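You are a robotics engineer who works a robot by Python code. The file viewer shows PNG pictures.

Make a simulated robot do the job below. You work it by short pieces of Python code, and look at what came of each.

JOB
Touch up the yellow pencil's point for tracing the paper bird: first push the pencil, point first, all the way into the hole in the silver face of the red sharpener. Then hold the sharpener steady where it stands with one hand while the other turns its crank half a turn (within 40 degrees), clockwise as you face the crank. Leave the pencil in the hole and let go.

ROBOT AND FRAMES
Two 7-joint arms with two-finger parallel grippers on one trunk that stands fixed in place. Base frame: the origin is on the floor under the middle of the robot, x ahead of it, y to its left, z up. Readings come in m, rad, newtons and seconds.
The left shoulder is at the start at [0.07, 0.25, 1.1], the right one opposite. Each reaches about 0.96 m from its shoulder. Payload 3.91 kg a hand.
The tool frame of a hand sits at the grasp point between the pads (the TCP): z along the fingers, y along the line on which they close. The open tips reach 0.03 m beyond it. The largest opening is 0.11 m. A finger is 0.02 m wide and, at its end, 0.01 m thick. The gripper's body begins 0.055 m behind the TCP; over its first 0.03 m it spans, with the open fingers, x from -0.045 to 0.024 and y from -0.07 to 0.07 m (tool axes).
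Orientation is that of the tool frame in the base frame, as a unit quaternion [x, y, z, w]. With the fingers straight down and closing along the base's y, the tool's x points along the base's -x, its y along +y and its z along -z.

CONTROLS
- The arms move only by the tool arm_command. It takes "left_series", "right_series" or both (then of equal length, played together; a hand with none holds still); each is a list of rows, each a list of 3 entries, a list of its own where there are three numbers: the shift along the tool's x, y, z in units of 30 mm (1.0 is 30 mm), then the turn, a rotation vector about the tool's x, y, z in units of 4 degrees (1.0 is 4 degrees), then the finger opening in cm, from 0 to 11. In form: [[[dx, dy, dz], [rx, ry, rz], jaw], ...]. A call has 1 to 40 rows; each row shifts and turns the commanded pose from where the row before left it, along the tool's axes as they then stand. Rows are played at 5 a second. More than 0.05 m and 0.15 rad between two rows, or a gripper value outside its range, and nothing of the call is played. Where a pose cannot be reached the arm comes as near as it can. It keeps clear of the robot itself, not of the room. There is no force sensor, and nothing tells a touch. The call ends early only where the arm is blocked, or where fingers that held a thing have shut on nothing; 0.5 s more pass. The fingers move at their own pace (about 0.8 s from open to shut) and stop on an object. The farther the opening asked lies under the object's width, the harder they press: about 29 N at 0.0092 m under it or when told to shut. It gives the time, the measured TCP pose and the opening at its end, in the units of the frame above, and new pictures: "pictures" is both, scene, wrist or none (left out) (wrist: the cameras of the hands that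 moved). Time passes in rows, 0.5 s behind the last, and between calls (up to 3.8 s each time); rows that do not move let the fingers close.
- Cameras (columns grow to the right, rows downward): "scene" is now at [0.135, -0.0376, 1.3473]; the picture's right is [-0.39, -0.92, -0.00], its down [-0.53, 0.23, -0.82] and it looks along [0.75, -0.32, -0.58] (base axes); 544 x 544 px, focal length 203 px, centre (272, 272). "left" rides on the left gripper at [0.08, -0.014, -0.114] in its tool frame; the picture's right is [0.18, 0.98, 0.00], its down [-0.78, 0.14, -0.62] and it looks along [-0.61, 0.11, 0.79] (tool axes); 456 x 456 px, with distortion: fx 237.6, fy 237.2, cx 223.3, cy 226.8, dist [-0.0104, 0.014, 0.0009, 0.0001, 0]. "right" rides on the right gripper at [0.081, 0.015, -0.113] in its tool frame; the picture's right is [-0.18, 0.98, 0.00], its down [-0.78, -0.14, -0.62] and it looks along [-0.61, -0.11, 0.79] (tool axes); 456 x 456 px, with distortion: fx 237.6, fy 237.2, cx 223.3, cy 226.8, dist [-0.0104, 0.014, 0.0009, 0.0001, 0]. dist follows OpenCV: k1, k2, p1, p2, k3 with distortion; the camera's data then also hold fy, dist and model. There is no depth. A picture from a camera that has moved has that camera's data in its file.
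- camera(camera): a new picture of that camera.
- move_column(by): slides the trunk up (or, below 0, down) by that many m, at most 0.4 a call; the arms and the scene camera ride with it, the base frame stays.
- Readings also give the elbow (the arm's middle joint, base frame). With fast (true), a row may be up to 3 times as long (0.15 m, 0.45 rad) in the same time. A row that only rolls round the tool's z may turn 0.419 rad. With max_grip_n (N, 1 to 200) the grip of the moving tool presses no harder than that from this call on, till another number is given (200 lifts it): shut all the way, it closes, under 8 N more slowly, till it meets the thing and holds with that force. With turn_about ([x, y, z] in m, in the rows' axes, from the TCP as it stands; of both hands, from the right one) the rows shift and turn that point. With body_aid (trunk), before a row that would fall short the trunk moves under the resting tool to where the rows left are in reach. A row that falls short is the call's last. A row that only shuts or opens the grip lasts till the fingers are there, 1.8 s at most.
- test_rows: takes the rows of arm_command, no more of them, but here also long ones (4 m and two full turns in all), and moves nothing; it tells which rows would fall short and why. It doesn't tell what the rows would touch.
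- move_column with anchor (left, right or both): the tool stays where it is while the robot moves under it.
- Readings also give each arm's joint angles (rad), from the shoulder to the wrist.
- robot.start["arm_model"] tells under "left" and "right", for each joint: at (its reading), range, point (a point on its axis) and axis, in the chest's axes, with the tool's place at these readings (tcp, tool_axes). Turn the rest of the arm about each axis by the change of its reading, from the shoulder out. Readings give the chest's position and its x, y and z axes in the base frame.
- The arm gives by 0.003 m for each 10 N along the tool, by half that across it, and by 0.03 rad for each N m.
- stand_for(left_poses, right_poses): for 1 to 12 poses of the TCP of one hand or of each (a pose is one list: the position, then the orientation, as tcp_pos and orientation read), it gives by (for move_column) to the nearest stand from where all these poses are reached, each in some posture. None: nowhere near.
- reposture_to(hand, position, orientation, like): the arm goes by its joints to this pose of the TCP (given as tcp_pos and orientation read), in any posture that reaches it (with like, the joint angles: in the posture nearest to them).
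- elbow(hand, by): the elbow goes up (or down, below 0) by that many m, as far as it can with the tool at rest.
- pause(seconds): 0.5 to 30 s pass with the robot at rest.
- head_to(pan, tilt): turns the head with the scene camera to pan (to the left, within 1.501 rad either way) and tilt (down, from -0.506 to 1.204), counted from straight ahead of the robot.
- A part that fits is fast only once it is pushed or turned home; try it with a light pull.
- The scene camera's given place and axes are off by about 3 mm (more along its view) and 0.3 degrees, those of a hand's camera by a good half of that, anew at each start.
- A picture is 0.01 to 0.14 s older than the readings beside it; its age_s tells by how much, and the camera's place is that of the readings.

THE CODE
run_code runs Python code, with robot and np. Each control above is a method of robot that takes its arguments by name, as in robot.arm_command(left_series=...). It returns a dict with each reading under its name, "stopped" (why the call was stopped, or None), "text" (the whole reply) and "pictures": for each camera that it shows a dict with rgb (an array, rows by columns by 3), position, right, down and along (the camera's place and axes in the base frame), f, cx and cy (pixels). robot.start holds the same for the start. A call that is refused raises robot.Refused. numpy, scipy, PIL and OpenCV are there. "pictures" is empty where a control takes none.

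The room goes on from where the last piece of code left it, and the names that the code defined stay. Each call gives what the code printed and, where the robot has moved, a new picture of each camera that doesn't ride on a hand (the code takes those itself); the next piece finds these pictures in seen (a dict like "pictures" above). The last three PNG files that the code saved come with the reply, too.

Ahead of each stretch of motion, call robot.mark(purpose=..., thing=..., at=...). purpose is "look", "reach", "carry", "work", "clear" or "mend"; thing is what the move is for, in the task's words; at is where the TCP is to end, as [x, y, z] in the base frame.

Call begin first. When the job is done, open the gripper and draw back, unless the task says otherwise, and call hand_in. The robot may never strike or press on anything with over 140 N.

Request:
begin()

```text
The code runs in /workdir/runs/start0.
t: 0.0
left_tcp_pos: [0.5861, -0.109, 1.139]
left_orientation: [0.001, 1.0, 0.001, -0.002]
left_width: 0.1101
left_joint angles: [1.876, -0.017, -1.379, 1.164, -1.354, 1.854, -1.899]
left_elbow: [0.4505, 0.225, 1.2222]
right_tcp_pos: [0.336, -0.4713, 1.145]
right_orientation: [-0.001, 1.0, 0.001, 0.0]
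right_width: 0.1101
right_joint angles: [0.518, 1.742, 0.112, 2.108, -1.08, 2.014, -2.527]
right_elbow: [0.0524, -0.6457, 1.1699]
trunk travel left (down, up): [-0.535, 0.405]
chest position: [0.0029, -0.0029, 1.0995]
chest axes: [[1.0, 0.0, -0.0031], [0.0, 1.0, 0.0022], [0.0031, -0.0022, 1.0]]
head pan, tilt: [-0.405, 0.614]
at 0 s; pictures: scene
```

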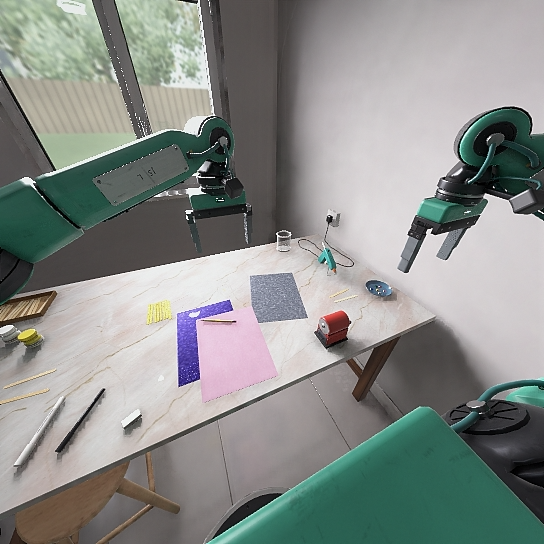

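```python
import numpy as np, cv2
from PIL import Image
print({k:v for k,v in robot.start.items() if k not in ('pictures','text')})
P={}
for c in ['scene','left','right']:
    r=robot.camera(camera=c)
    p=r['pictures'][c]; P[c]=p
    print(c,{k:v for k,v in p.items() if k!='rgb'})
    Image.fromarray(p['rgb']).resize((1088,1088),Image.LANCZOS).save(c+'0.png')
```

```text
{'stopped': None, 't': 0.0, 'left_tcp_pos': [0.5861, -0.109, 1.139], 'left_orientation': [0.001, 1.0, 0.001, -0.002], 'left_width': 0.1101, 'left_joint angles': [1.876, -0.017, -1.379, 1.164, -1.354, 1.854, -1.899], 'left_elbow': [0.4505, 0.225, 1.2222], 'right_tcp_pos': [0.336, -0.4713, 1.145], 'right_orientation': [-0.001, 1.0, 0.001, 0.0], 'right_width': 0.1101, 'right_joint angles': [0.518, 1.742, 0.112, 2.108, -1.08, 2.014, -2.527], 'right_elbow': [0.0524, -0.6457, 1.1699], 'trunk travel left (down, up)': [-0.535, 0.405], 'chest position': [0.0029, -0.0029, 1.0995], 'chest axes': [[1.0, 0.0, -0.0031], [0.0, 1.0, 0.0022], [0.0031, -0.0022, 1.0]], 'head pan, tilt': [-0.405, 0.614], 'arm_model': {'left': {'at': [1.8764, -0.01798, -1.37916, 1.16448, -1.35507, 1.85337, -1.89857], 'range': [[-1.15192, 2.96706], [-0.40143, 2.56563], [-2.56563, 2.56563], [0.03491, 2.51327], [-2.86234, 2.86234], [-2.00713, 2.00713], [-3.00197, 3.00197]], 'point': [[0.0666, 0.1768, 0.0002], [0.0666, 0.2524, 0.0], [0.1809, 0.2503, 0.0365], [0.4461, 0.2258, 0.1251], [0.5006, 0.1257, 0.1629], [0.5781, -0.1028, 0.2343], [0.5784, -0.103, 0.1793]], 'axis': [[0.0, -1.0, 0.0022], [-0.3039, 0.0021, 0.9527], [-0.9526, 0.0173, -0.3039], [0.2951, -0.1924, -0.9359], [-0.3078, 0.9082, -0.2838], [0.9467, 0.322, 0.0036], [-0.0051, 0.0037, 1.0]], 'slides': [False, False, False, False, False, False, False], 'tcp': [0.579, -0.1035, 0.0443],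 'tool_axes': [[-1.0, -0.0001, -0.0051], [-0.0001, 1.0, -0.0037], [0.0051, -0.0037, -1.0]]}, 'right': {'at': [0.51854, 1.74097, 0.1124, 2.10906, -1.08018, 2.01376, -2.52811], 'range': [[-1.15192, 2.96706], [-0.40143, 2.56563], [-2.56563, 2.56563], [0.03491, 2.51327], [-2.86234, 2.86234], [-2.00713, 2.00713], [-3.00197, 3.00197]], 'point': [[0.0666, -0.172, 0.0009], [0.0666, -0.2476, 0.0011], [0.0565, -0.3658, 0.019], [0.049, -0.6413, 0.0725], [0.1429, -0.5961, 0.1321], [0.328, -0.4647, 0.2406], [0.3283, -0.4649, 0.1856]], 'axis': [[0.0, -1.0, 0.0022], [-0.867, -0.0011, -0.4983], [-0.0844, -0.9852, 0.149], [-0.5852, 0.17, 0.7928], [0.7357, 0.5225, 0.431], [-0.5765, 0.8171, -0.0065], [0.0059, -0.0038, -1.0]], 'slides': [False, False, False, False, False, False, False], 'tcp': [0.3291, -0.4654, 0.0506], 'tool_axes': [[-1.0, -0.001, -0.0059], [-0.0009, 1.0, -0.0038], [0.0059, -0.0038, -1.0]]}}}
scene {'position': array([ 0.135 , -0.0376,  1.3473]), 'right': array([-3.936e-01, -9.193e-01, -8.000e-04]), 'down': array([-0.5319,  0.2284, -0.8154]), 'along': array([ 0.7498, -0.3205, -0.5789]), 'f': 203.4, 'cx': 272.0, 'cy': 272.0, 'age_s': 0.043}
left {'position': array([ 0.5063, -0.1231,  1.253 ]), 'right': array([-0.1783,  0.984 ,  0.0022]), 'down': array([0.7765, 0.1394, 0.6145]), 'along': array([ 0.6043,  0.1113, -0.7888]), 'f': 237.6, 'cx': 223.3, 'cy': 226.8, 'fy': 237.2, 'dist': array([-0.0104,  0.014 ,  0.0009,  0.0001,  0.    ]), 'model': 'radial', 'age_s': 0.026}
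right {'position': array([ 0.2556, -0.4561,  1.258 ]), 'right': array([0.178 , 0.9841, 0.0012]), 'down': array([ 0.776 , -0.1411,  0.6147]), 'along': array([ 0.6051, -0.1084, -0.7888]), 'f': 237.6, 'cx': 223.3, 'cy': 226.8, 'fy': 237.2, 'dist': array([-0.0104,  0.014 ,  0.0009,  0.0001,  0.    ]), 'model': 'radial', 'age_s': 0.019}
at 0 s; pictures: scene0.png, left0.png, right0.png
```

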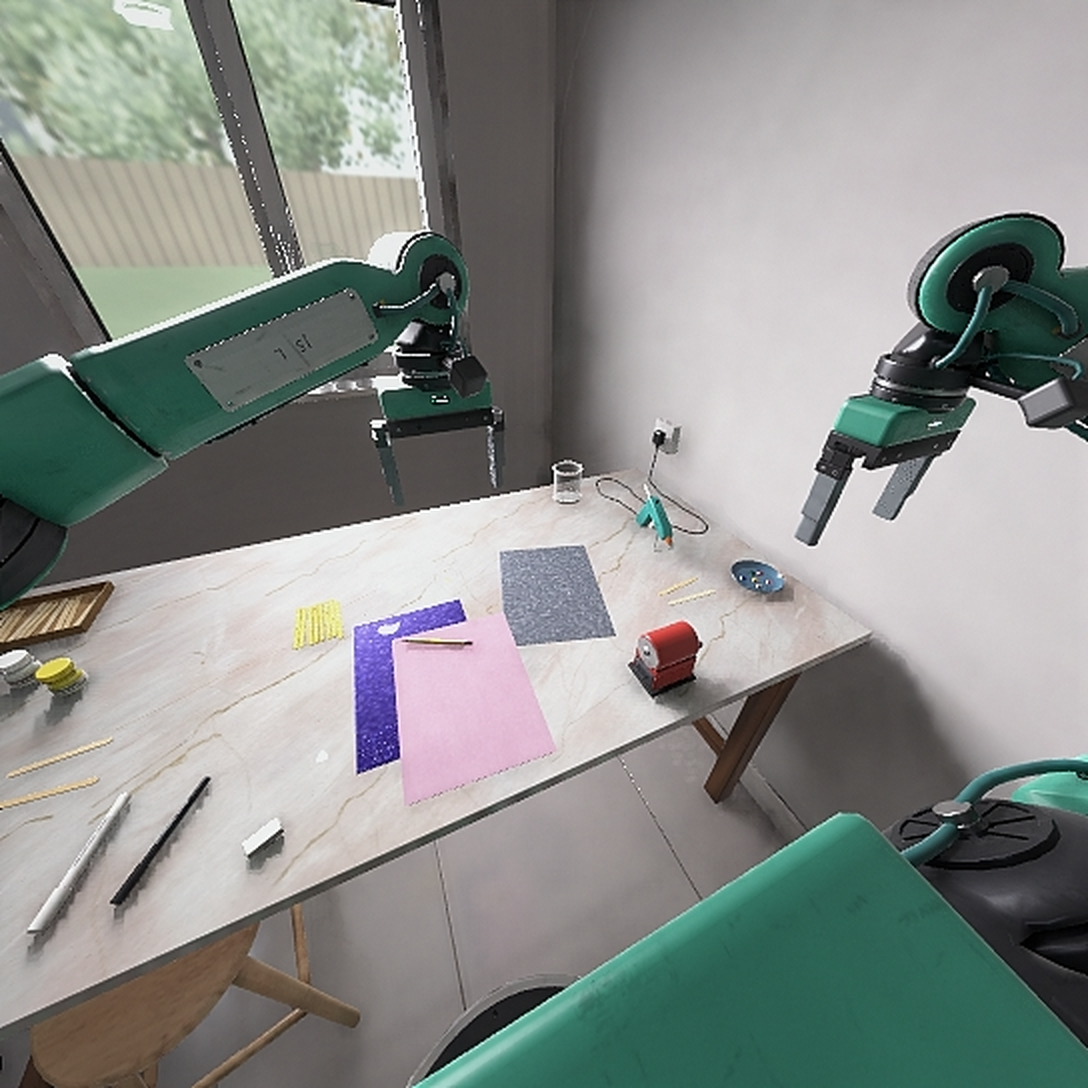

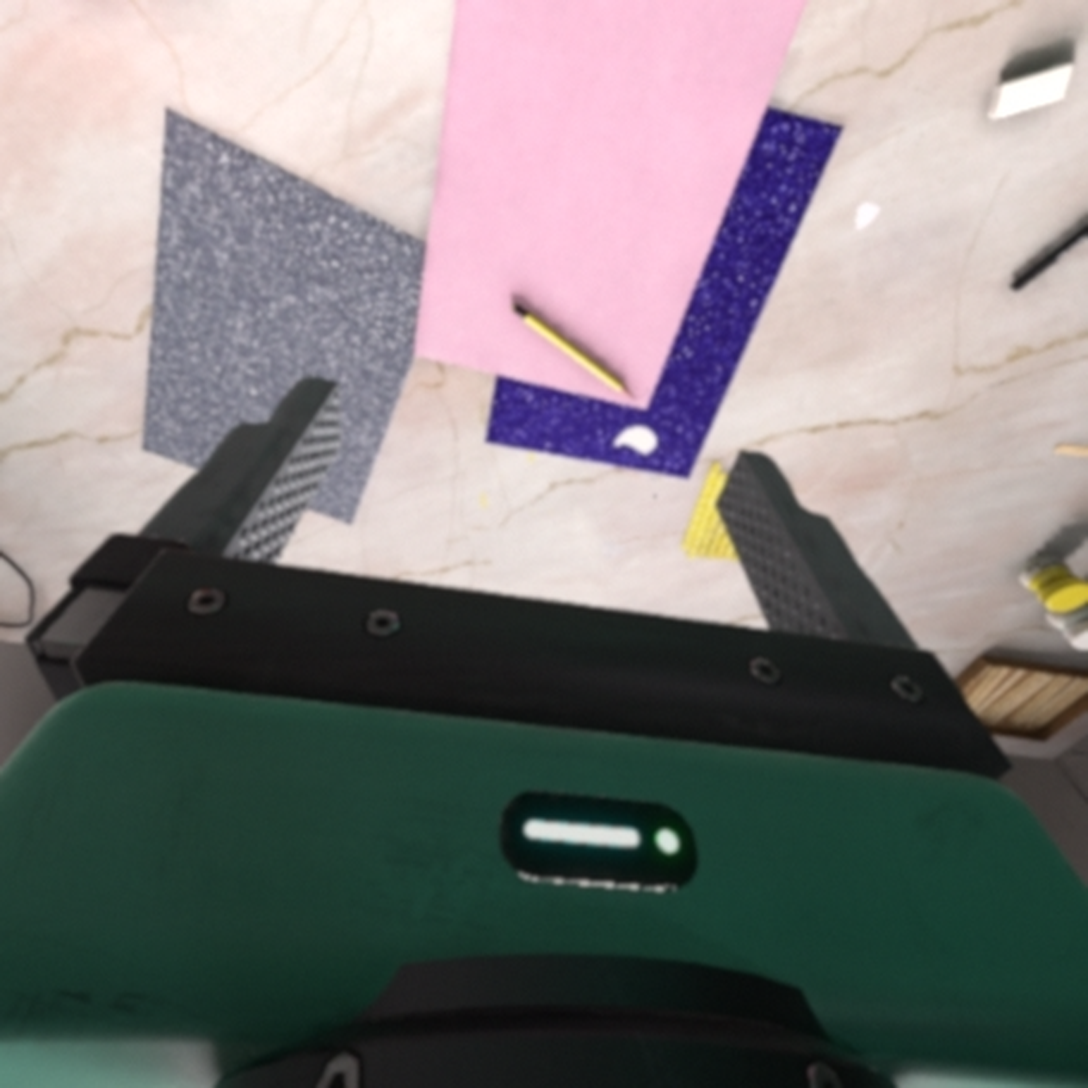

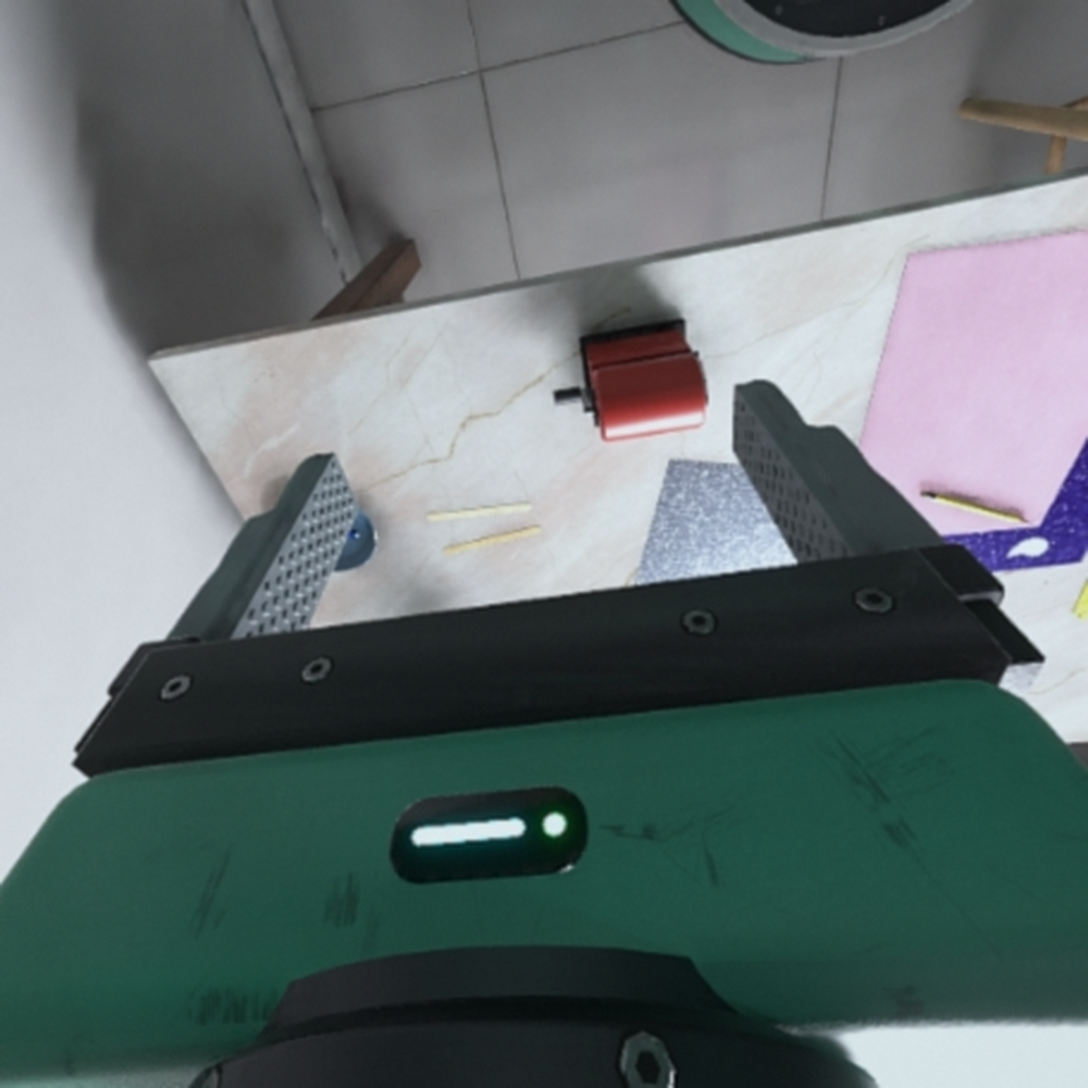

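```python
from PIL import ImageDraw
def crop(p,box,s,name,grid=10):
    im=Image.fromarray(p['rgb']).crop(box)
    im=im.resize((im.width*s,im.height*s),Image.BICUBIC)
    d=ImageDraw.Draw(im)
    if grid:
        for x in range((box[0]//grid+1)*grid,box[2],grid):
            X=(x-box[0]+0.5)*s; d.line([(X,0),(X,8)],fill=(0,255,255)); d.text((X+2,8),str(x),fill=(0,160,255))
        for y in range((box[1]//grid+1)*grid,box[3],grid):
            Y=(y-box[1]+0.5)*s; d.line([(0,Y),(8,Y)],fill=(0,255,255)); d.text((10,Y-5),str(y),fill=(0,160,255))
    im.save(name); return im
def avg(c,n=6):
    ps=[robot.camera(camera=c)['pictures'][c] for _ in range(n)]
    p=dict(ps[0]); p['rgb']=np.round(np.mean([q['rgb'].astype(float) for q in ps],0)).astype(np.uint8); return p
for c in P: P[c]=avg(c,4)
crop(P['scene'],(300,295,370,365),14,'a.png')
crop(P['right'],(220,115,310,205),11,'b.png')
crop(P['left'],(200,105,290,195),11,'c.png')
```

```text
at 0 s; pictures: a.png, b.png, c.png
```

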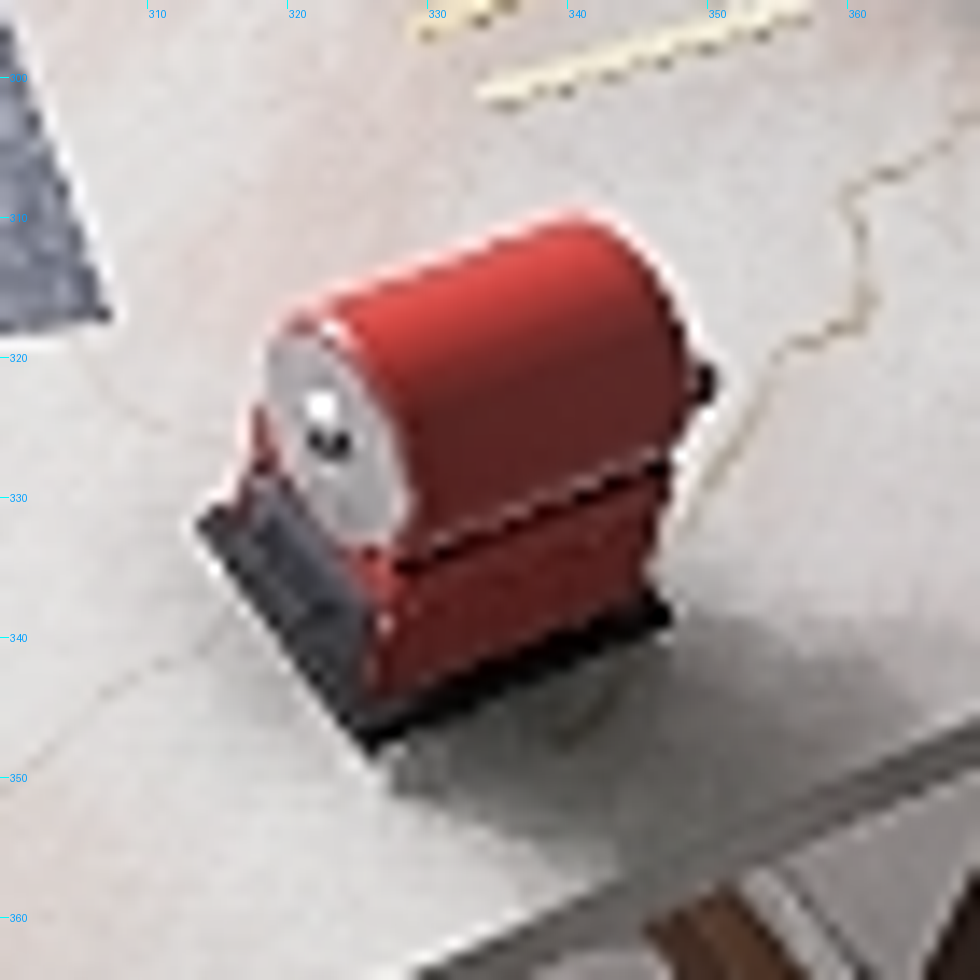

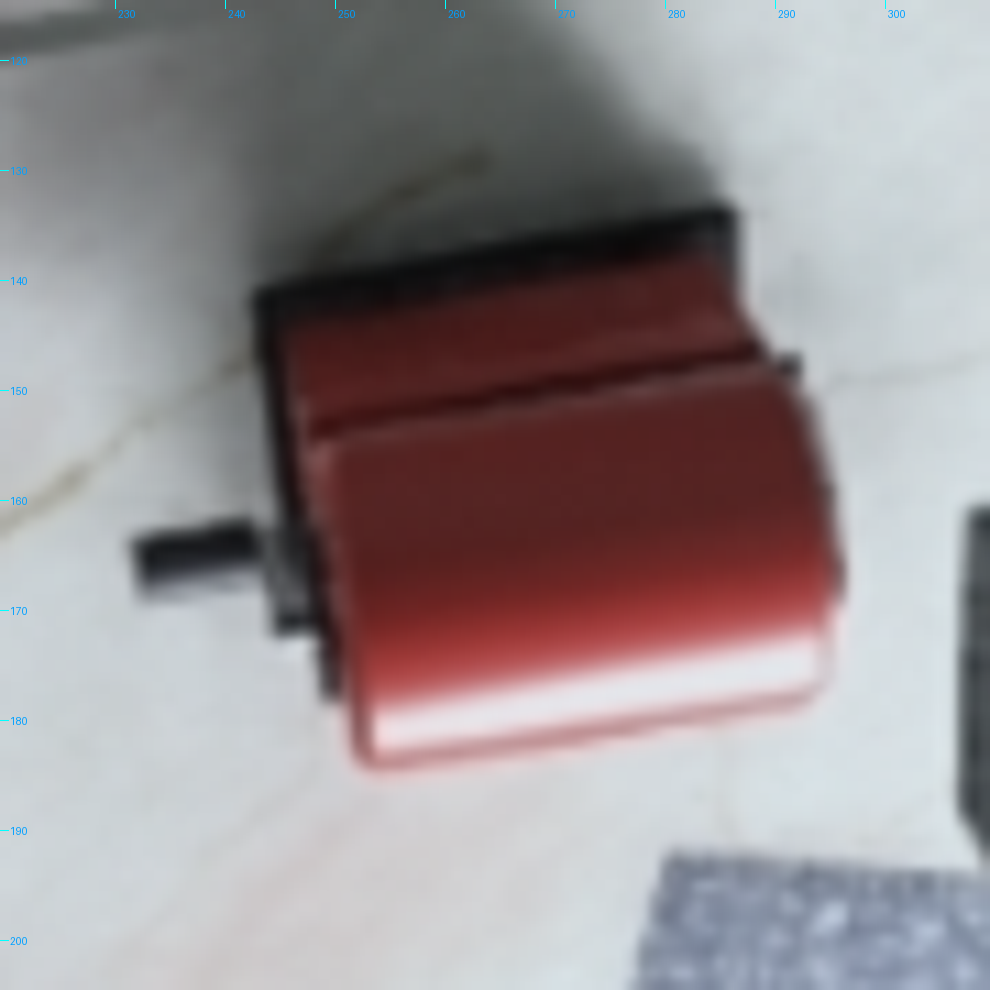

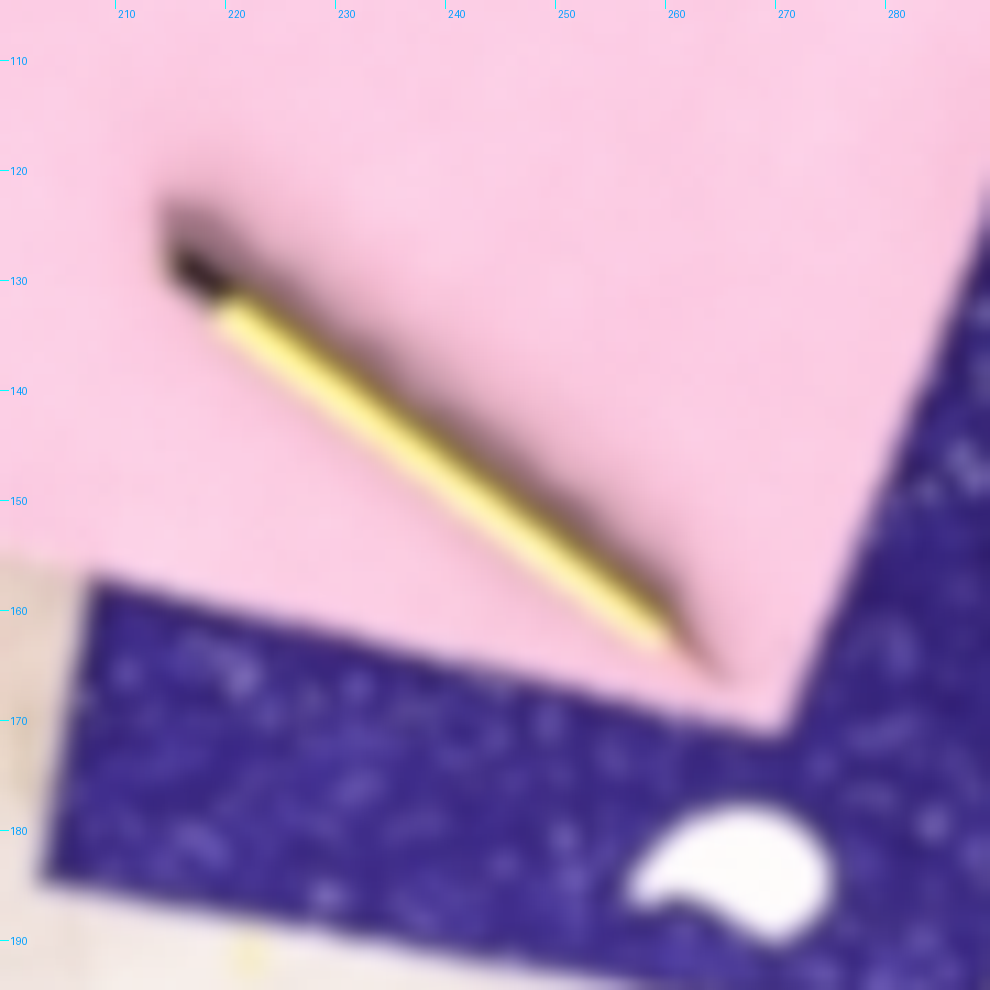

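```python
crop(P['scene'],(165,265,315,410),7,'a.png')
crop(P['right'],(270,85,456,250),6,'b.png')
crop(P['left'],(50,30,370,230),4,'c.png',20)
```

```text
at 0 s; pictures: a.png, b.png, c.png
```

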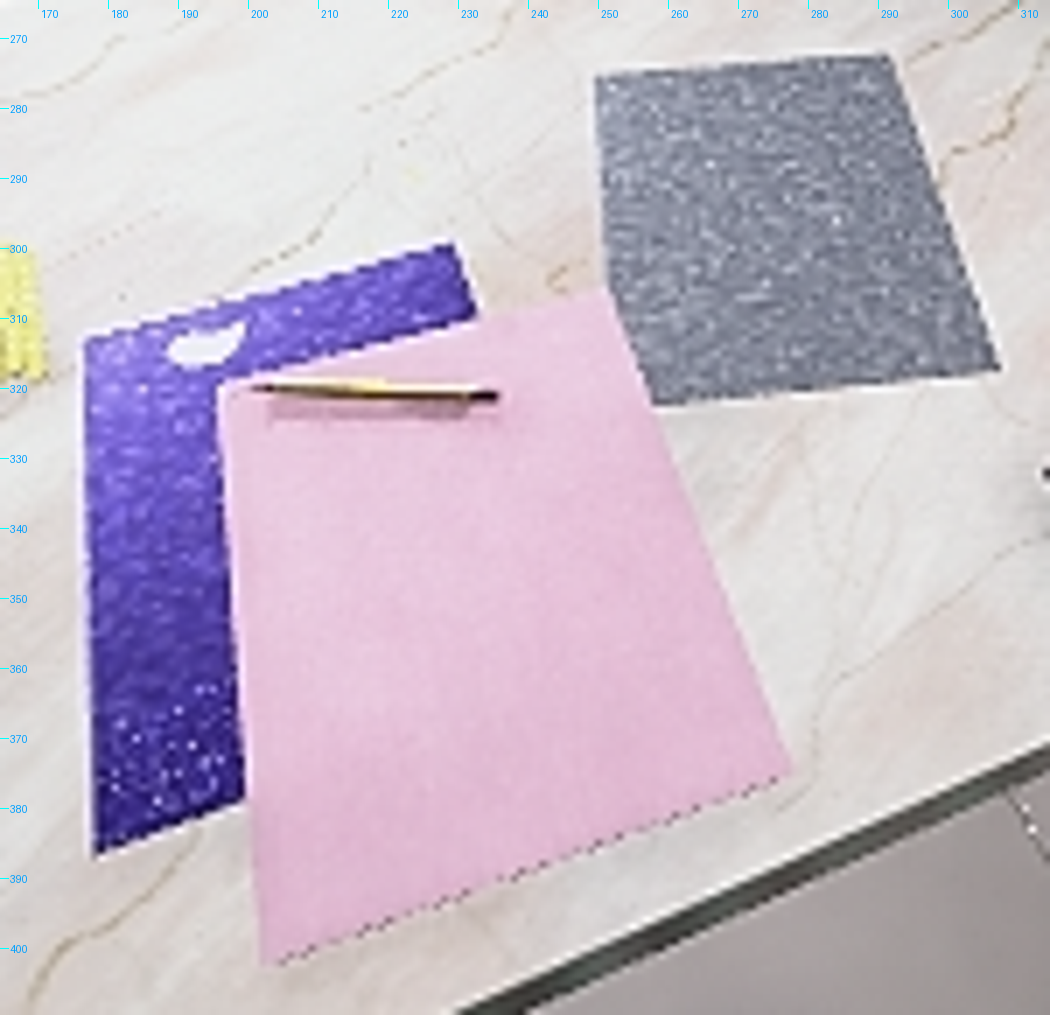

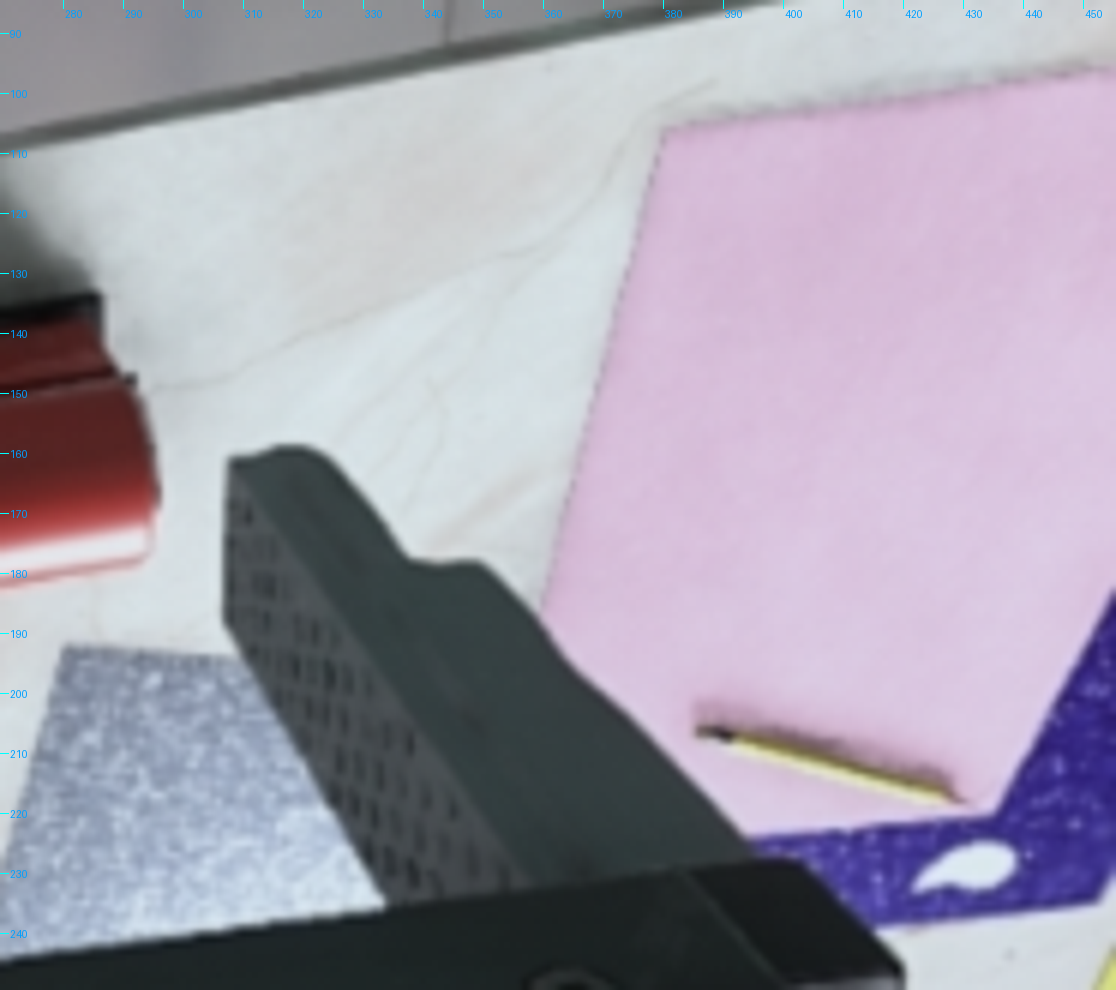

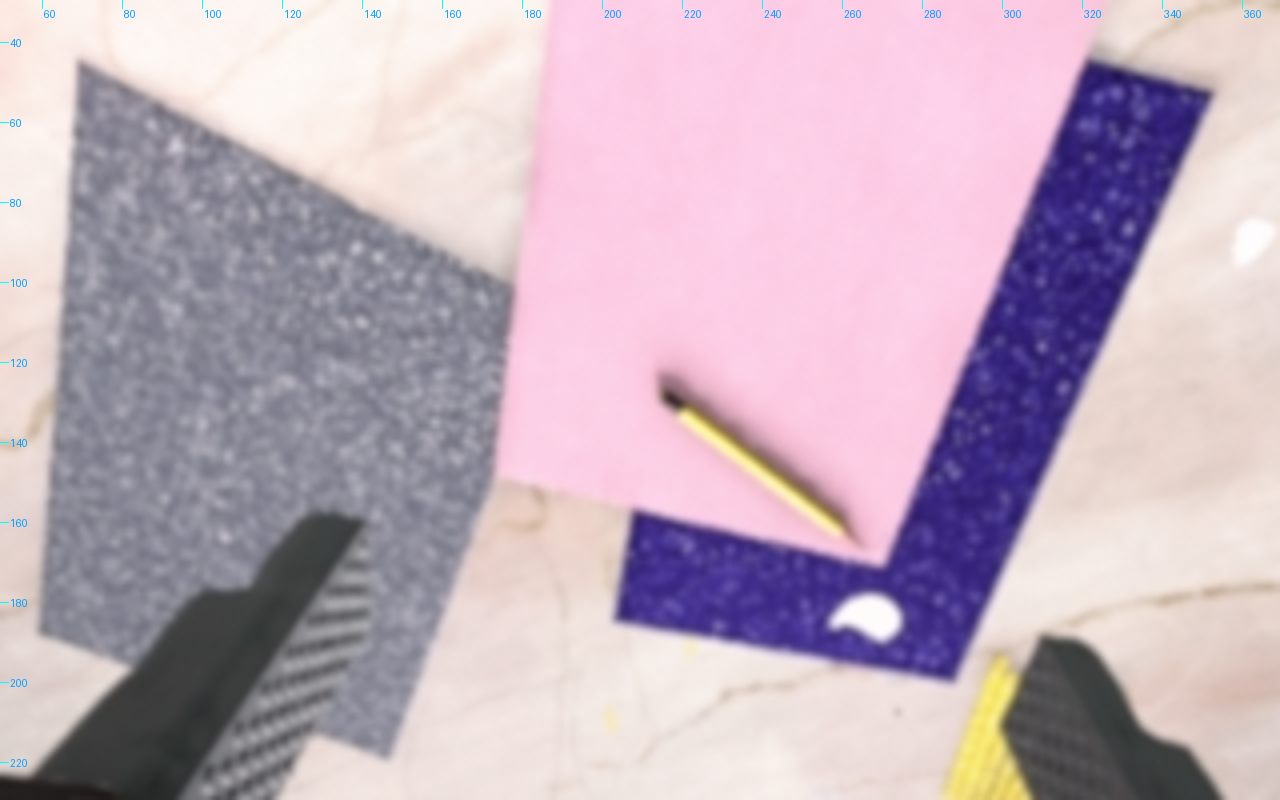

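```python
from scipy.spatial.transform import Rotation as Rot, Slerp
np.set_printoptions(precision=4,suppress=True)
def Kd(p):
    return np.array([[p['f'],0,p['cx']],[0,p.get('fy',p['f']),p['cy']],[0,0,1.]]), np.array(p.get('dist',np.zeros(5)),float)
def Rc(p):
    M=np.array([p['right'],p['down'],p['along']]).T
    u,s,vt=np.linalg.svd(M); return u@vt
def ray(p,uv):
    K,d=Kd(p); x=cv2.undistortPoints(np.array([[uv]],float),K,d)[0,0]
    v=Rc(p)@np.array([x[0],x[1],1]); return np.array(p['position']),v/np.linalg.norm(v)
def proj(p,X):
    X=np.atleast_2d(np.array(X,float)); K,d=Kd(p)
    Xc=(X-p['position'])@Rc(p)
    return cv2.projectPoints(Xc,np.zeros(3),np.zeros(3),K,d)[0][:,0,:]
def tri(*obs):
    A=np.zeros((3,3));b=np.zeros(3)
    for p,uv in obs:
        o,v=ray(p,uv);M=np.eye(3)-np.outer(v,v);A+=M;b+=M@o
    X=np.linalg.solve(A,b); return X,[np.round(proj(p,X)[0]-uv,1) for p,uv in obs]
def onz(p,uv,z):
    o,v=ray(p,uv); return o+v*(z-o[2])/v[2]
def cp(box,s,x,y): return (box[0]+x/s-0.5,box[1]+y/s-0.5)
S,L,Rr=P['scene'],P['left'],P['right']
s=lambda x,y:(S,cp((165,265),7,x,y)); r=lambda x,y:(Rr,cp((270,85),6,x,y)); l=lambda x,y:(L,cp((50,30),4,x,y))
print('grey near right',tri(s(1001,370),r(63,645),l(79,59)))
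print('grey far right',tri(s(890,53),l(38,632)))
print('grey far left',tri(s(595,75),l(389,760)))
print('purple fr',tri(s(454,242),l(614,620)))
print('purple fl',tri(s(84,340),l(955,682),r(1100,903)))
print('purple nl',tri(s(93,858),l(1215,92)))
print('pink fl',tri(s(217,385),l(886,568),r(995,814)))
print('pink nr',tri(s(795,773),r(664,128)))
print('pencil end',tri(s(499,397),l(661,392),r(696,730)))
print('pencil tip',tri(s(248,387),l(864,547),r(970,803)))
s2=lambda x,y:(S,cp((300,295),14,x,y)); r2=lambda x,y:(Rr,cp((220,115),11,x,y))
print('base nl',tri(s2(370,757),r2(738,205)))
print('base nr',tri(s2(675,622),r2(252,290)))
print('knob end',tri(s2(715,380),r2(135,570)))
```

```text
grey near right (array([ 0.5581, -0.369 ,  0.7644]), [array([1.5, 1.3]), array([1.9, 0.7]), array([-0.1,  3.2])])
grey far right (array([ 0.8134, -0.4277,  0.7951]), [array([-0.,  0.]), array([-0.,  0.])])
grey far left (array([ 0.8681, -0.2405,  0.7946]), [array([ 0.4, -0.1]), array([0.8, 0.2])])
purple fr (array([ 0.7579, -0.1196,  0.7843]), [array([ 0.6, -0. ]), array([1. , 0.5])])
purple fl (array([0.774 , 0.0835, 0.7666]), [array([0.6, 1.2]), array([-0.4,  0.9]), array([1.3, 0.9])])
purple nl (array([0.4819, 0.0899, 0.7743]), [array([0.7, 0.1]), array([0.9, 0.6])])
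pink fl (array([0.7112, 0.0202, 0.7671]), [array([0.6, 1.3]), array([-0.8,  1.2]), array([1.7, 0.8])])
pink nr (array([ 0.4081, -0.176 ,  0.7589]), [array([0.9, 1.6]), array([0.5, 2.5])])
pencil end (array([ 0.6422, -0.1155,  0.7684]), [array([1.2, 1.5]), array([-0.5,  2.1]), array([1.9, 0.8])])
pencil tip (array([0.7003, 0.0047, 0.7701]), [array([0.8, 1.3]), array([-0.5,  1.3]), array([1.5, 0.9])])
base nl (array([ 0.4255, -0.3539,  0.7613]), [array([0.7, 1. ]), array([0.5, 1.7])])
base nr (array([ 0.4263, -0.4442,  0.7609]), [array([1. , 1.2]), array([0.8, 2.2])])
knob end (array([ 0.46  , -0.4735,  0.7995]), [array([0.8, 0.9]), array([0.6, 1.8])])
at 0 s; pictures: none, as the robot has not moved
```

```python
def Kd(p):  # pixel-index convention
    return np.array([[p['f'],0,p['cx']-0.5],[0,p.get('fy',p['f']),p['cy']-0.5],[0,0,1.]]), np.array(p.get('dist',np.zeros(5)),float)
def ortho(p,z,xr,yr,res):
    xs=np.arange(xr[1],xr[0],-res); ys=np.arange(yr[1],yr[0],-res)
    X,Y=np.meshgrid(xs,ys,indexing='ij')
    pts=np.stack([X.ravel(),Y.ravel(),np.full(X.size,z)],1)
    uv=proj(p,pts).reshape(X.shape+(2,)).astype(np.float32)
    return cv2.remap(p['rgb'],uv[...,0],uv[...,1],cv2.INTER_CUBIC)
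for c,n in zip(['scene','left','right'],'abc'):
    Image.fromarray(ortho(P[c],0.765,(0.3,1.1),(-0.95,0.45),0.00125)).save(n+'.png')
AM=robot.start['arm_model']
def fk(hand,q,chest=None):
    m=AM[hand]; R=np.eye(3); t=np.zeros(3); pts=[]
    for i in range(7):
        a=np.array(m['axis'][i]);a/=np.linalg.norm(a); p=np.array(m['point'][i])
        pts.append(R@p+t)
        Ri=Rot.from_rotvec(a*(q[i]-m['at'][i])).as_matrix()
        t=R@(p-Ri@p)+t; R=R@Ri
    cpos=np.array(robot.start['chest position']) if chest is None else chest; CA=np.array(robot.start['chest axes']).T
    return cpos+CA@(R@np.array(m['tcp'])+t), CA@R@np.array(m['tool_axes']).T, [cpos+CA@p for p in pts]
from scipy.optimize import least_squares
def ik(hand,pos,R,q0,lim=False):
    q0=np.array(q0)
    def f(q):
        p,Rm,_=fk(hand,q)
        return np.r_[(p-pos)*10,Rot.from_matrix(Rm@R.T).as_rotvec()*2,(q-q0)*0.01]
    return least_squares(f,q0).x
def toolR(az,tilt):
    # tool x has azimuth az (deg); tilt>0 leans the fingers toward tool +x's azimuth
    a=np.radians(az);t=np.radians(tilt); h=np.array([np.cos(a),np.sin(a),0]);u=np.array([0,0,1.])
    z=-u*np.cos(t)+h*np.sin(t); x=h*np.cos(t)+u*np.sin(t); return np.array([x,np.cross(z,x),z]).T
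def track(hand,q,keys,n=15):
    for (p0,a0,t0),(p1,a1,t1) in zip(keys[:-1],keys[1:]):
        for u in np.linspace(0,1,n)[1:]:
            q=ik(hand,np.array(p0)*(1-u)+np.array(p1)*u,toolR(a0+(a1-a0)*u,t0+(t1-t0)*u),q)
        print('  ',p1,a1,t1,np.round(q,2),'elbow',np.round(fk(hand,q)[2][3],2))
qL=robot.start['left_joint angles'];qR=robot.start['right_joint angles']
l0=robot.start['left_tcp_pos'];r0=robot.start['right_tcp_pos']
for th in (0,20,35):
    print('B',th); track('left',qL,[(l0,180,0),((0.655,-0.09,0.795),244,-th),((0.46,-0.29,0.865),450,-th),((0.46,-0.39,0.86),450,-35)])
    print('A',th); track('left',qL,[(l0,180,0),((0.655,-0.09,0.795),424,th),((0.46,-0.29,0.865),270,th),((0.46,-0.39,0.86),270,35)])
print('R'); track('right',qR,[(r0,180,0),((0.46,-0.41,0.85),90,45),((0.46,-0.48,0.82),90,45)])
```

```text
B 0
   (0.655, -0.09, 0.795) 244 0 [ 1.43 -0.02 -1.67  1.05 -1.64  1.42 -0.94] elbow [0.47 0.22 1.04]
   (0.46, -0.29, 0.865) 450 0 [ 1.44 -0.39 -1.55  1.15 -1.71  1.59  3.11] elbow [0.43 0.08 1.05]
   (0.46, -0.39, 0.86) 450 -35 [ 1.26 -0.37 -1.46  1.17 -1.89  1.05  3.07] elbow [0.42 0.09 0.99]
A 0
   (0.655, -0.09, 0.795) 424 0 [ 1.5  -0.03 -1.8   1.05 -1.52  1.34  2.2 ] elbow [0.47 0.22 1.07]
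   (0.46, -0.29, 0.865) 270 0 [ 1.57 -0.4  -1.7   1.15 -1.52  1.45 -0.02] elbow [0.43 0.08 1.1 ]
   (0.46, -0.39, 0.86) 270 35 [ 1.4  -0.37 -1.62  1.17 -1.71  0.91 -0.03] elbow [0.43 0.09 1.04]
B 20
   (0.655, -0.09, 0.795) 244 -20 [ 1.48 -0.15 -1.81  0.99 -1.79  1.56 -0.84] elbow [0.46 0.17 1.06]
   (0.46, -0.29, 0.865) 450 -20 [ 1.38 -0.21 -1.52  1.39 -1.78  1.28  3.17] elbow [0.45 0.14 1.03]
   (0.46, -0.39, 0.86) 450 -35 [ 1.28 -0.37 -1.49  1.17 -1.86  1.03  3.08] elbow [0.42 0.09 1.  ]
A 20
   (0.655, -0.09, 0.795) 424 20 [ 1.48 -0.15 -1.81  0.99 -1.79  1.56  2.3 ] elbow [0.46 0.17 1.06]
   (0.46, -0.29, 0.865) 270 20 [ 1.54 -0.22 -1.68  1.39 -1.6   1.11  0.05] elbow [0.46 0.14 1.08]
   (0.46, -0.39, 0.86) 270 35 [ 1.43 -0.37 -1.65  1.17 -1.67  0.89 -0.03] elbow [0.43 0.09 1.05]
B 35
   (0.655, -0.09, 0.795) 244 -35 [ 1.48 -0.26 -1.92  0.91 -1.89  1.68 -0.81] elbow [0.45 0.13 1.06]
   (0.46, -0.29, 0.865) 450 -35 [ 1.52 -1.45 -1.4  -1.31 -1.    1.31  1.56] elbow [ 0.1  -0.15  1.1 ]
   (0.46, -0.39, 0.86) 450 -35 [ 1.49 -1.38 -1.39 -0.96 -1.1   1.14  1.81] elbow [ 0.12 -0.15  1.1 ]
A 35
   (0.655, -0.09, 0.795) 424 35 [ 1.41 -0.24 -1.78  0.91 -2.04  1.75  2.3 ] elbow [0.45 0.14 1.04]
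   (0.46, -0.29, 0.865) 270 35 [ 1.55 -0.12 -1.75  1.52 -1.64  0.78  0.09] elbow [0.46 0.18 1.09]
   (0.46, -0.39, 0.86) 270 35 [ 1.5  -0.37 -1.73  1.17 -1.57  0.81 -0.03] elbow [0.43 0.08 1.07]
R
   (0.46, -0.41, 0.85) 90 45 [-0.71  1.81  0.24  1.83 -0.58  0.98 -1.73] elbow [ 0.15 -0.64  1.16]
   (0.46, -0.48, 0.82) 90 45 [-0.79  1.78  0.25  1.65 -0.54  1.09 -1.9 ] elbow [ 0.14 -0.64  1.15]
at 0 s; pictures: a.png, b.png, c.png
```

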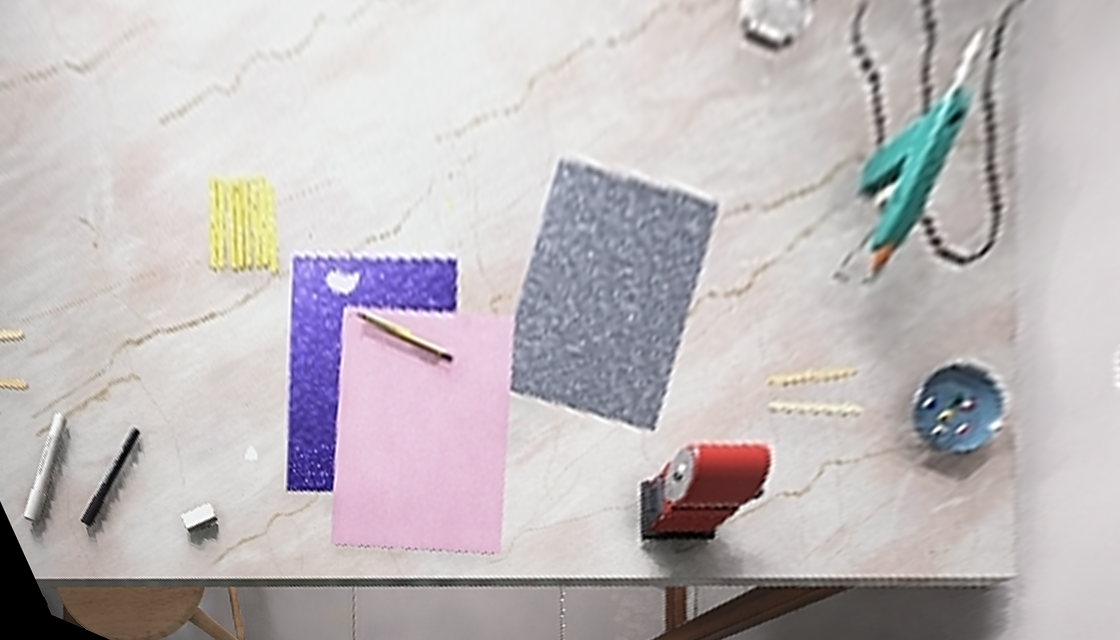

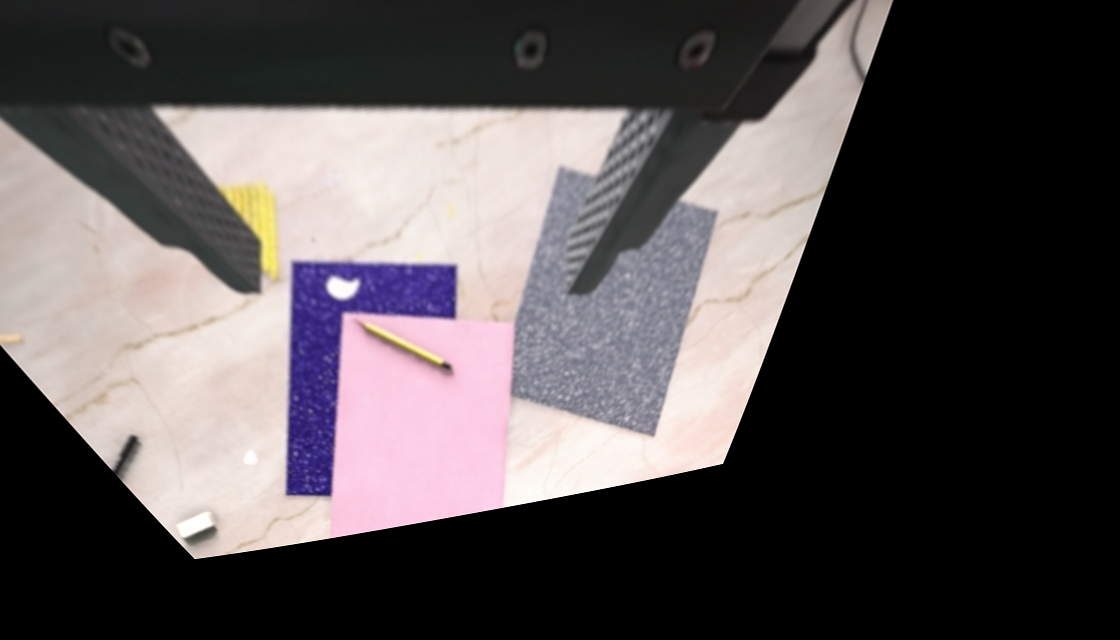

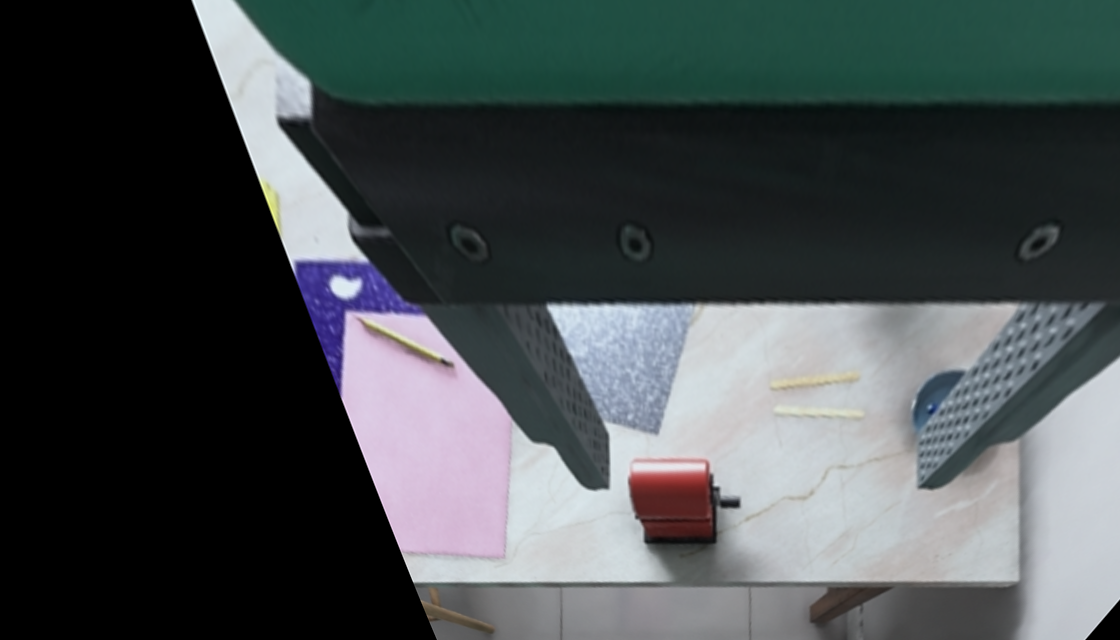

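```python
from scipy.interpolate import PchipInterpolator
ST=dict(robot.start)
def meas(h,st=None):
    st=st or ST
    return np.array(st[h+'_tcp_pos']),Rot.from_quat(st[h+'_orientation']).as_matrix()
CMD={h:meas(h) for h in ('left','right')}
def rows_from(start,poses):
    p,R=start; out=[]
    for p1,R1,j in poses:
        out.append([(R.T@(np.array(p1)-p)/0.03).tolist(),(Rot.from_matrix(R.T@R1).as_rotvec()/np.radians(4)).tolist(),float(j)])
        p,R=np.array(p1),R1
    return out
def path(keys,n,ease=True,ts=None):
    # keys: (x,y,z,az,tilt,jaw)
    K=np.array(keys,float)
    if ts is None:
        d=np.maximum(np.linalg.norm(np.diff(K[:,:3],axis=0),axis=1)/0.04,np.linalg.norm(np.diff(K[:,3:5],axis=0),axis=1)/8)+1e-6
        ts=np.r_[0,np.cumsum(d)]/d.sum()
    f=PchipInterpolator(ts,K)
    v=np.ones(n)
    if ease:
        m=min(3,n//2)
        for i in range(m): v[i]=v[-1-i]=(i+0.7)/(m+0.7)
    u=np.cumsum(v)/v.sum()
    return [(k[:3],toolR(k[3],k[4]),min(11,max(0,k[5]))) for k in f(np.clip(u,0,1))]
for th in (20,30,35):
    ks=[(*l0,180,0,11),(0.655,-0.09,0.795,244,-th,4),(0.60,-0.12,0.90,190,-th,4),(0.46,-0.22,0.89,90,-th,4),(0.46,-0.30,0.865,90,-th,4),(0.46,-0.39,0.86,90,-35,4)]
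    ps=sum([path([a,b],n,False) for a,b,n in zip(ks[:-1],ks[1:],(10,7,13,4,4))],[])
    r=robot.test_rows(left_series=rows_from(CMD['left'],ps)); print(th,r['text'])
```

```text
20 left hand would fall short: row 30, 31, 33, 34, 36, 38 (row 30: joint 7 at its end (1 is at the shoulder); short by 0.003 m and 0.035 rad; another posture of the arm reaches the last pose; with body_aid the robot looks for a place from which the rows are in reach)
30 left hand would fall short: row 33, 34, 35, 36, 37, 38 (row 33: joint 7 at its end (1 is at the shoulder); short by 0.009 m and 0.0 rad; another posture of the arm reaches the last pose; with body_aid the robot looks for a place from which the rows are in reach)
35 left hand would fall short: row 32, 34, 35, 36, 37, 38 (row 32: joint 7 at its end (1 is at the shoulder); short by 0.011 m and 0.0 rad; another posture of the arm reaches the last pose; with body_aid the robot looks for a place from which the rows are in reach)
at 0 s; pictures: scene
```

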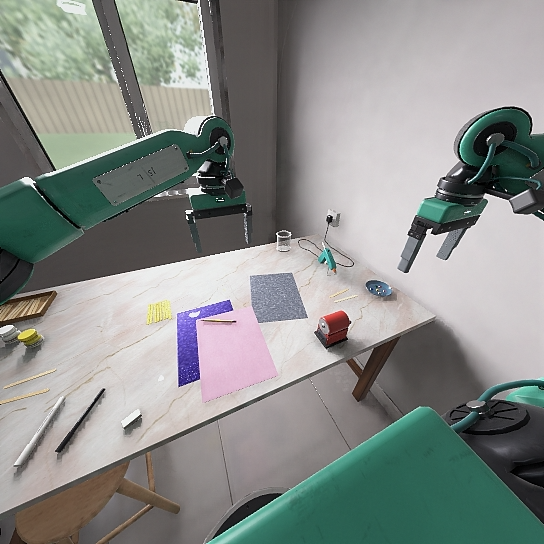

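```python
def ik_el(hand,pos,R,q0,ez,chest=None):
    q0=np.array(q0)
    def f(q):
        p,Rm,pts=fk(hand,q,chest)
        return np.r_[(p-pos)*10,Rot.from_matrix(Rm@R.T).as_rotvec()*2,(pts[3][2]-ez)*1,(q-q0)*0.001]
    return least_squares(f,q0).x
for pos,th in (((0.46,-0.25,0.865),30),((0.46,-0.30,0.865),30),((0.46,-0.39,0.86),30),((0.46,-0.39,0.86),40)):
    q=[1.38,-0.21,-1.52,1.39,-1.78,1.28,-3.11]; print(pos,th)
    for ez in (1.0,1.05,1.1,1.15,1.2,1.25):
        q=ik_el('left',np.array(pos),toolR(90,-th),q,ez); print('  ',ez,np.round(q,2),np.round(fk('left',q)[2][3],2))
for th in (0,20,30):
    ks=[(*l0,180,0,11),(0.655,-0.09,0.795,424,th,4),(0.60,-0.12,0.90,370,th,4),(0.46,-0.22,0.89,270,th,4),(0.46,-0.30,0.865,270,th,4),(0.46,-0.39,0.86,270,35,4)]
    ps=sum([path([a,b],n,False) for a,b,n in zip(ks[:-1],ks[1:],(10,7,13,4,4))],[])
    r=robot.test_rows(left_series=rows_from(CMD['left'],ps)); print('A',th,r['text'])
    ks=[(*l0,180,0,11),(0.655,-0.09,0.795,244,-th,4),(0.60,-0.12,0.90,320,-th,4),(0.46,-0.22,0.89,450,-th,4),(0.46,-0.30,0.865,450,-th,4),(0.46,-0.39,0.86,450,-35,4)]
    ps=sum([path([a,b],n,False) for a,b,n in zip(ks[:-1],ks[1:],(10,7,13,4,4))],[])
    r=robot.test_rows(left_series=rows_from(CMD['left'],ps)); print('B+',th,r['text'])
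```

```text
(0.46, -0.25, 0.865) 30
   1.0 [ 1.31 -0.04 -1.49  1.6  -1.85  1.14 -3.1 ] [0.46 0.21 1.  ]
   1.05 [ 1.45 -0.04 -1.63  1.6  -1.73  1.   -3.06] [0.47 0.21 1.05]
   1.1 [ 1.58 -0.05 -1.76  1.6  -1.62  0.86 -3.04] [0.47 0.21 1.1 ]
   1.15 [ 1.71 -0.09 -1.9   1.6  -1.48  0.71 -3.05] [0.46 0.2  1.15]
   1.2 [ 1.85 -0.15 -2.04  1.6  -1.29  0.55 -3.1 ] [0.45 0.17 1.2 ]
   1.25 [ 2.   -0.23 -2.19  1.6  -0.97  0.38 -3.27] [0.42 0.14 1.25]
(0.46, -0.3, 0.865) 30
   1.0 [ 1.31 -0.16 -1.48  1.45 -1.86  1.14 -3.12] [0.45 0.16 1.  ]
   1.05 [ 1.45 -0.16 -1.63  1.45 -1.72  1.   -3.08] [0.46 0.16 1.05]
   1.1 [ 1.58 -0.18 -1.76  1.45 -1.57  0.85 -3.07] [0.46 0.16 1.1 ]
   1.15 [ 1.72 -0.22 -1.91  1.45 -1.4   0.71 -3.09] [0.45 0.15 1.15]
   1.2 [ 1.86 -0.28 -2.06  1.45 -1.16  0.55 -3.17] [0.44 0.12 1.2 ]
   1.25 [ 2.03 -0.38 -2.23  1.45 -0.71  0.39 -3.43] [0.4  0.09 1.25]
(0.46, -0.39, 0.86) 30
   1.0 [ 1.28 -0.41 -1.46  1.12 -1.87  1.13 -3.22] [0.41 0.07 1.  ]
   1.05 [ 1.44 -0.41 -1.63  1.12 -1.65  0.98 -3.19] [0.43 0.07 1.05]
   1.1 [ 1.58 -0.43 -1.81  1.12 -1.42  0.84 -3.19] [0.43 0.07 1.1 ]
   1.15 [ 1.74 -0.47 -1.99  1.12 -1.13  0.68 -3.26] [0.41 0.05 1.15]
   1.2 [ 1.92 -0.56 -2.2   1.12 -0.67  0.53 -3.47] [0.38 0.02 1.2 ]
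   1.25 [ 2.23 -0.83 -2.62  1.12  0.62  0.52 -4.25] [ 0.29 -0.05  1.25]
(0.46, -0.39, 0.86) 40
   1.0 [ 1.3  -0.33 -1.53  1.22 -1.83  0.9  -3.19] [0.43 0.1  1.  ]
   1.05 [ 1.44 -0.33 -1.69  1.22 -1.65  0.76 -3.15] [0.44 0.1  1.05]
   1.1 [ 1.59 -0.36 -1.85  1.22 -1.44  0.61 -3.16] [0.44 0.09 1.1 ]
   1.15 [ 1.74 -0.42 -2.02  1.22 -1.15  0.46 -3.24] [0.42 0.07 1.15]
   1.2 [ 1.9  -0.51 -2.22  1.22 -0.59  0.31 -3.57] [0.4  0.04 1.2 ]
   1.25 [ 2.18 -0.75 -2.56  1.22  0.95  0.38 -4.66] [ 0.31 -0.03  1.25]
A 0 every row is in reach
B+ 0 left hand would fall short: row 31, 32, 33, 34, 35, 36, 37, 38 (row 31: the arm would meet the robot's body; short by 0.013 m and 0.0 rad; another posture of the arm reaches the last pose; with body_aid the robot looks for a place from which the rows are in reach)
A 20 every row is in reach
B+ 20 left hand would fall short: row 37, 38 (row 37: the arm would meet the robot's body; short by 0.023 m and 0.07 rad; another posture of the arm reaches the last pose; with body_aid the robot looks for a place from which the rows are in reach)
A 30 every row is in reach
B+ 30 left hand would fall short: row 37, 38 (row 37: the arm would meet the robot's body; short by 0.02 m and 0.017 rad; another posture of the arm reaches the last pose; with body_aid the robot looks for a place from which the rows are in reach)
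at 0 s; pictures: scene
```

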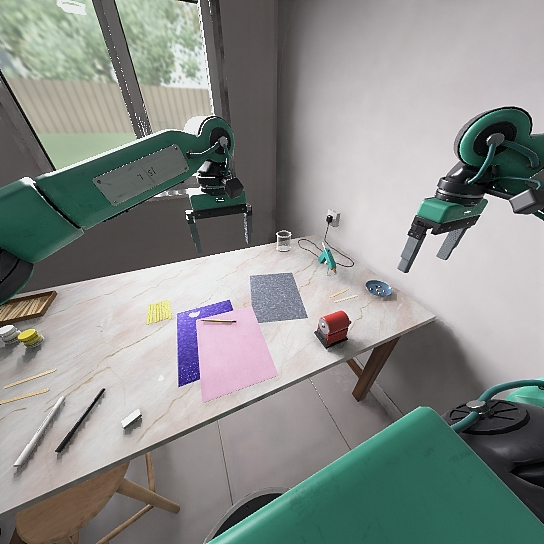

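```python
def bright(p,g=0.6):
    q=dict(p); q['rgb']=(255*(p['rgb']/255.)**g).astype(np.uint8); return q
crop(bright(L),(90,145,160,215),14,'a.png')
crop(bright(L),(285,175,355,245),14,'b.png')
a=crop(bright(Rr),(110,175,165,230),12,'t1.png'); b=crop(bright(Rr),(295,145,350,200),12,'t2.png')
def side(ims,name):
    W=sum(i.width for i in ims);H=max(i.height for i in ims);o=Image.new('RGB',(W,H));x=0
    for i in ims:o.paste(i,(x,0));x+=i.width
    o.save(name)
import os; os.remove('t1.png');os.remove('t2.png')
side([a,b],'c.png')
```

```text
at 0 s; pictures: a.png, b.png, c.png
```

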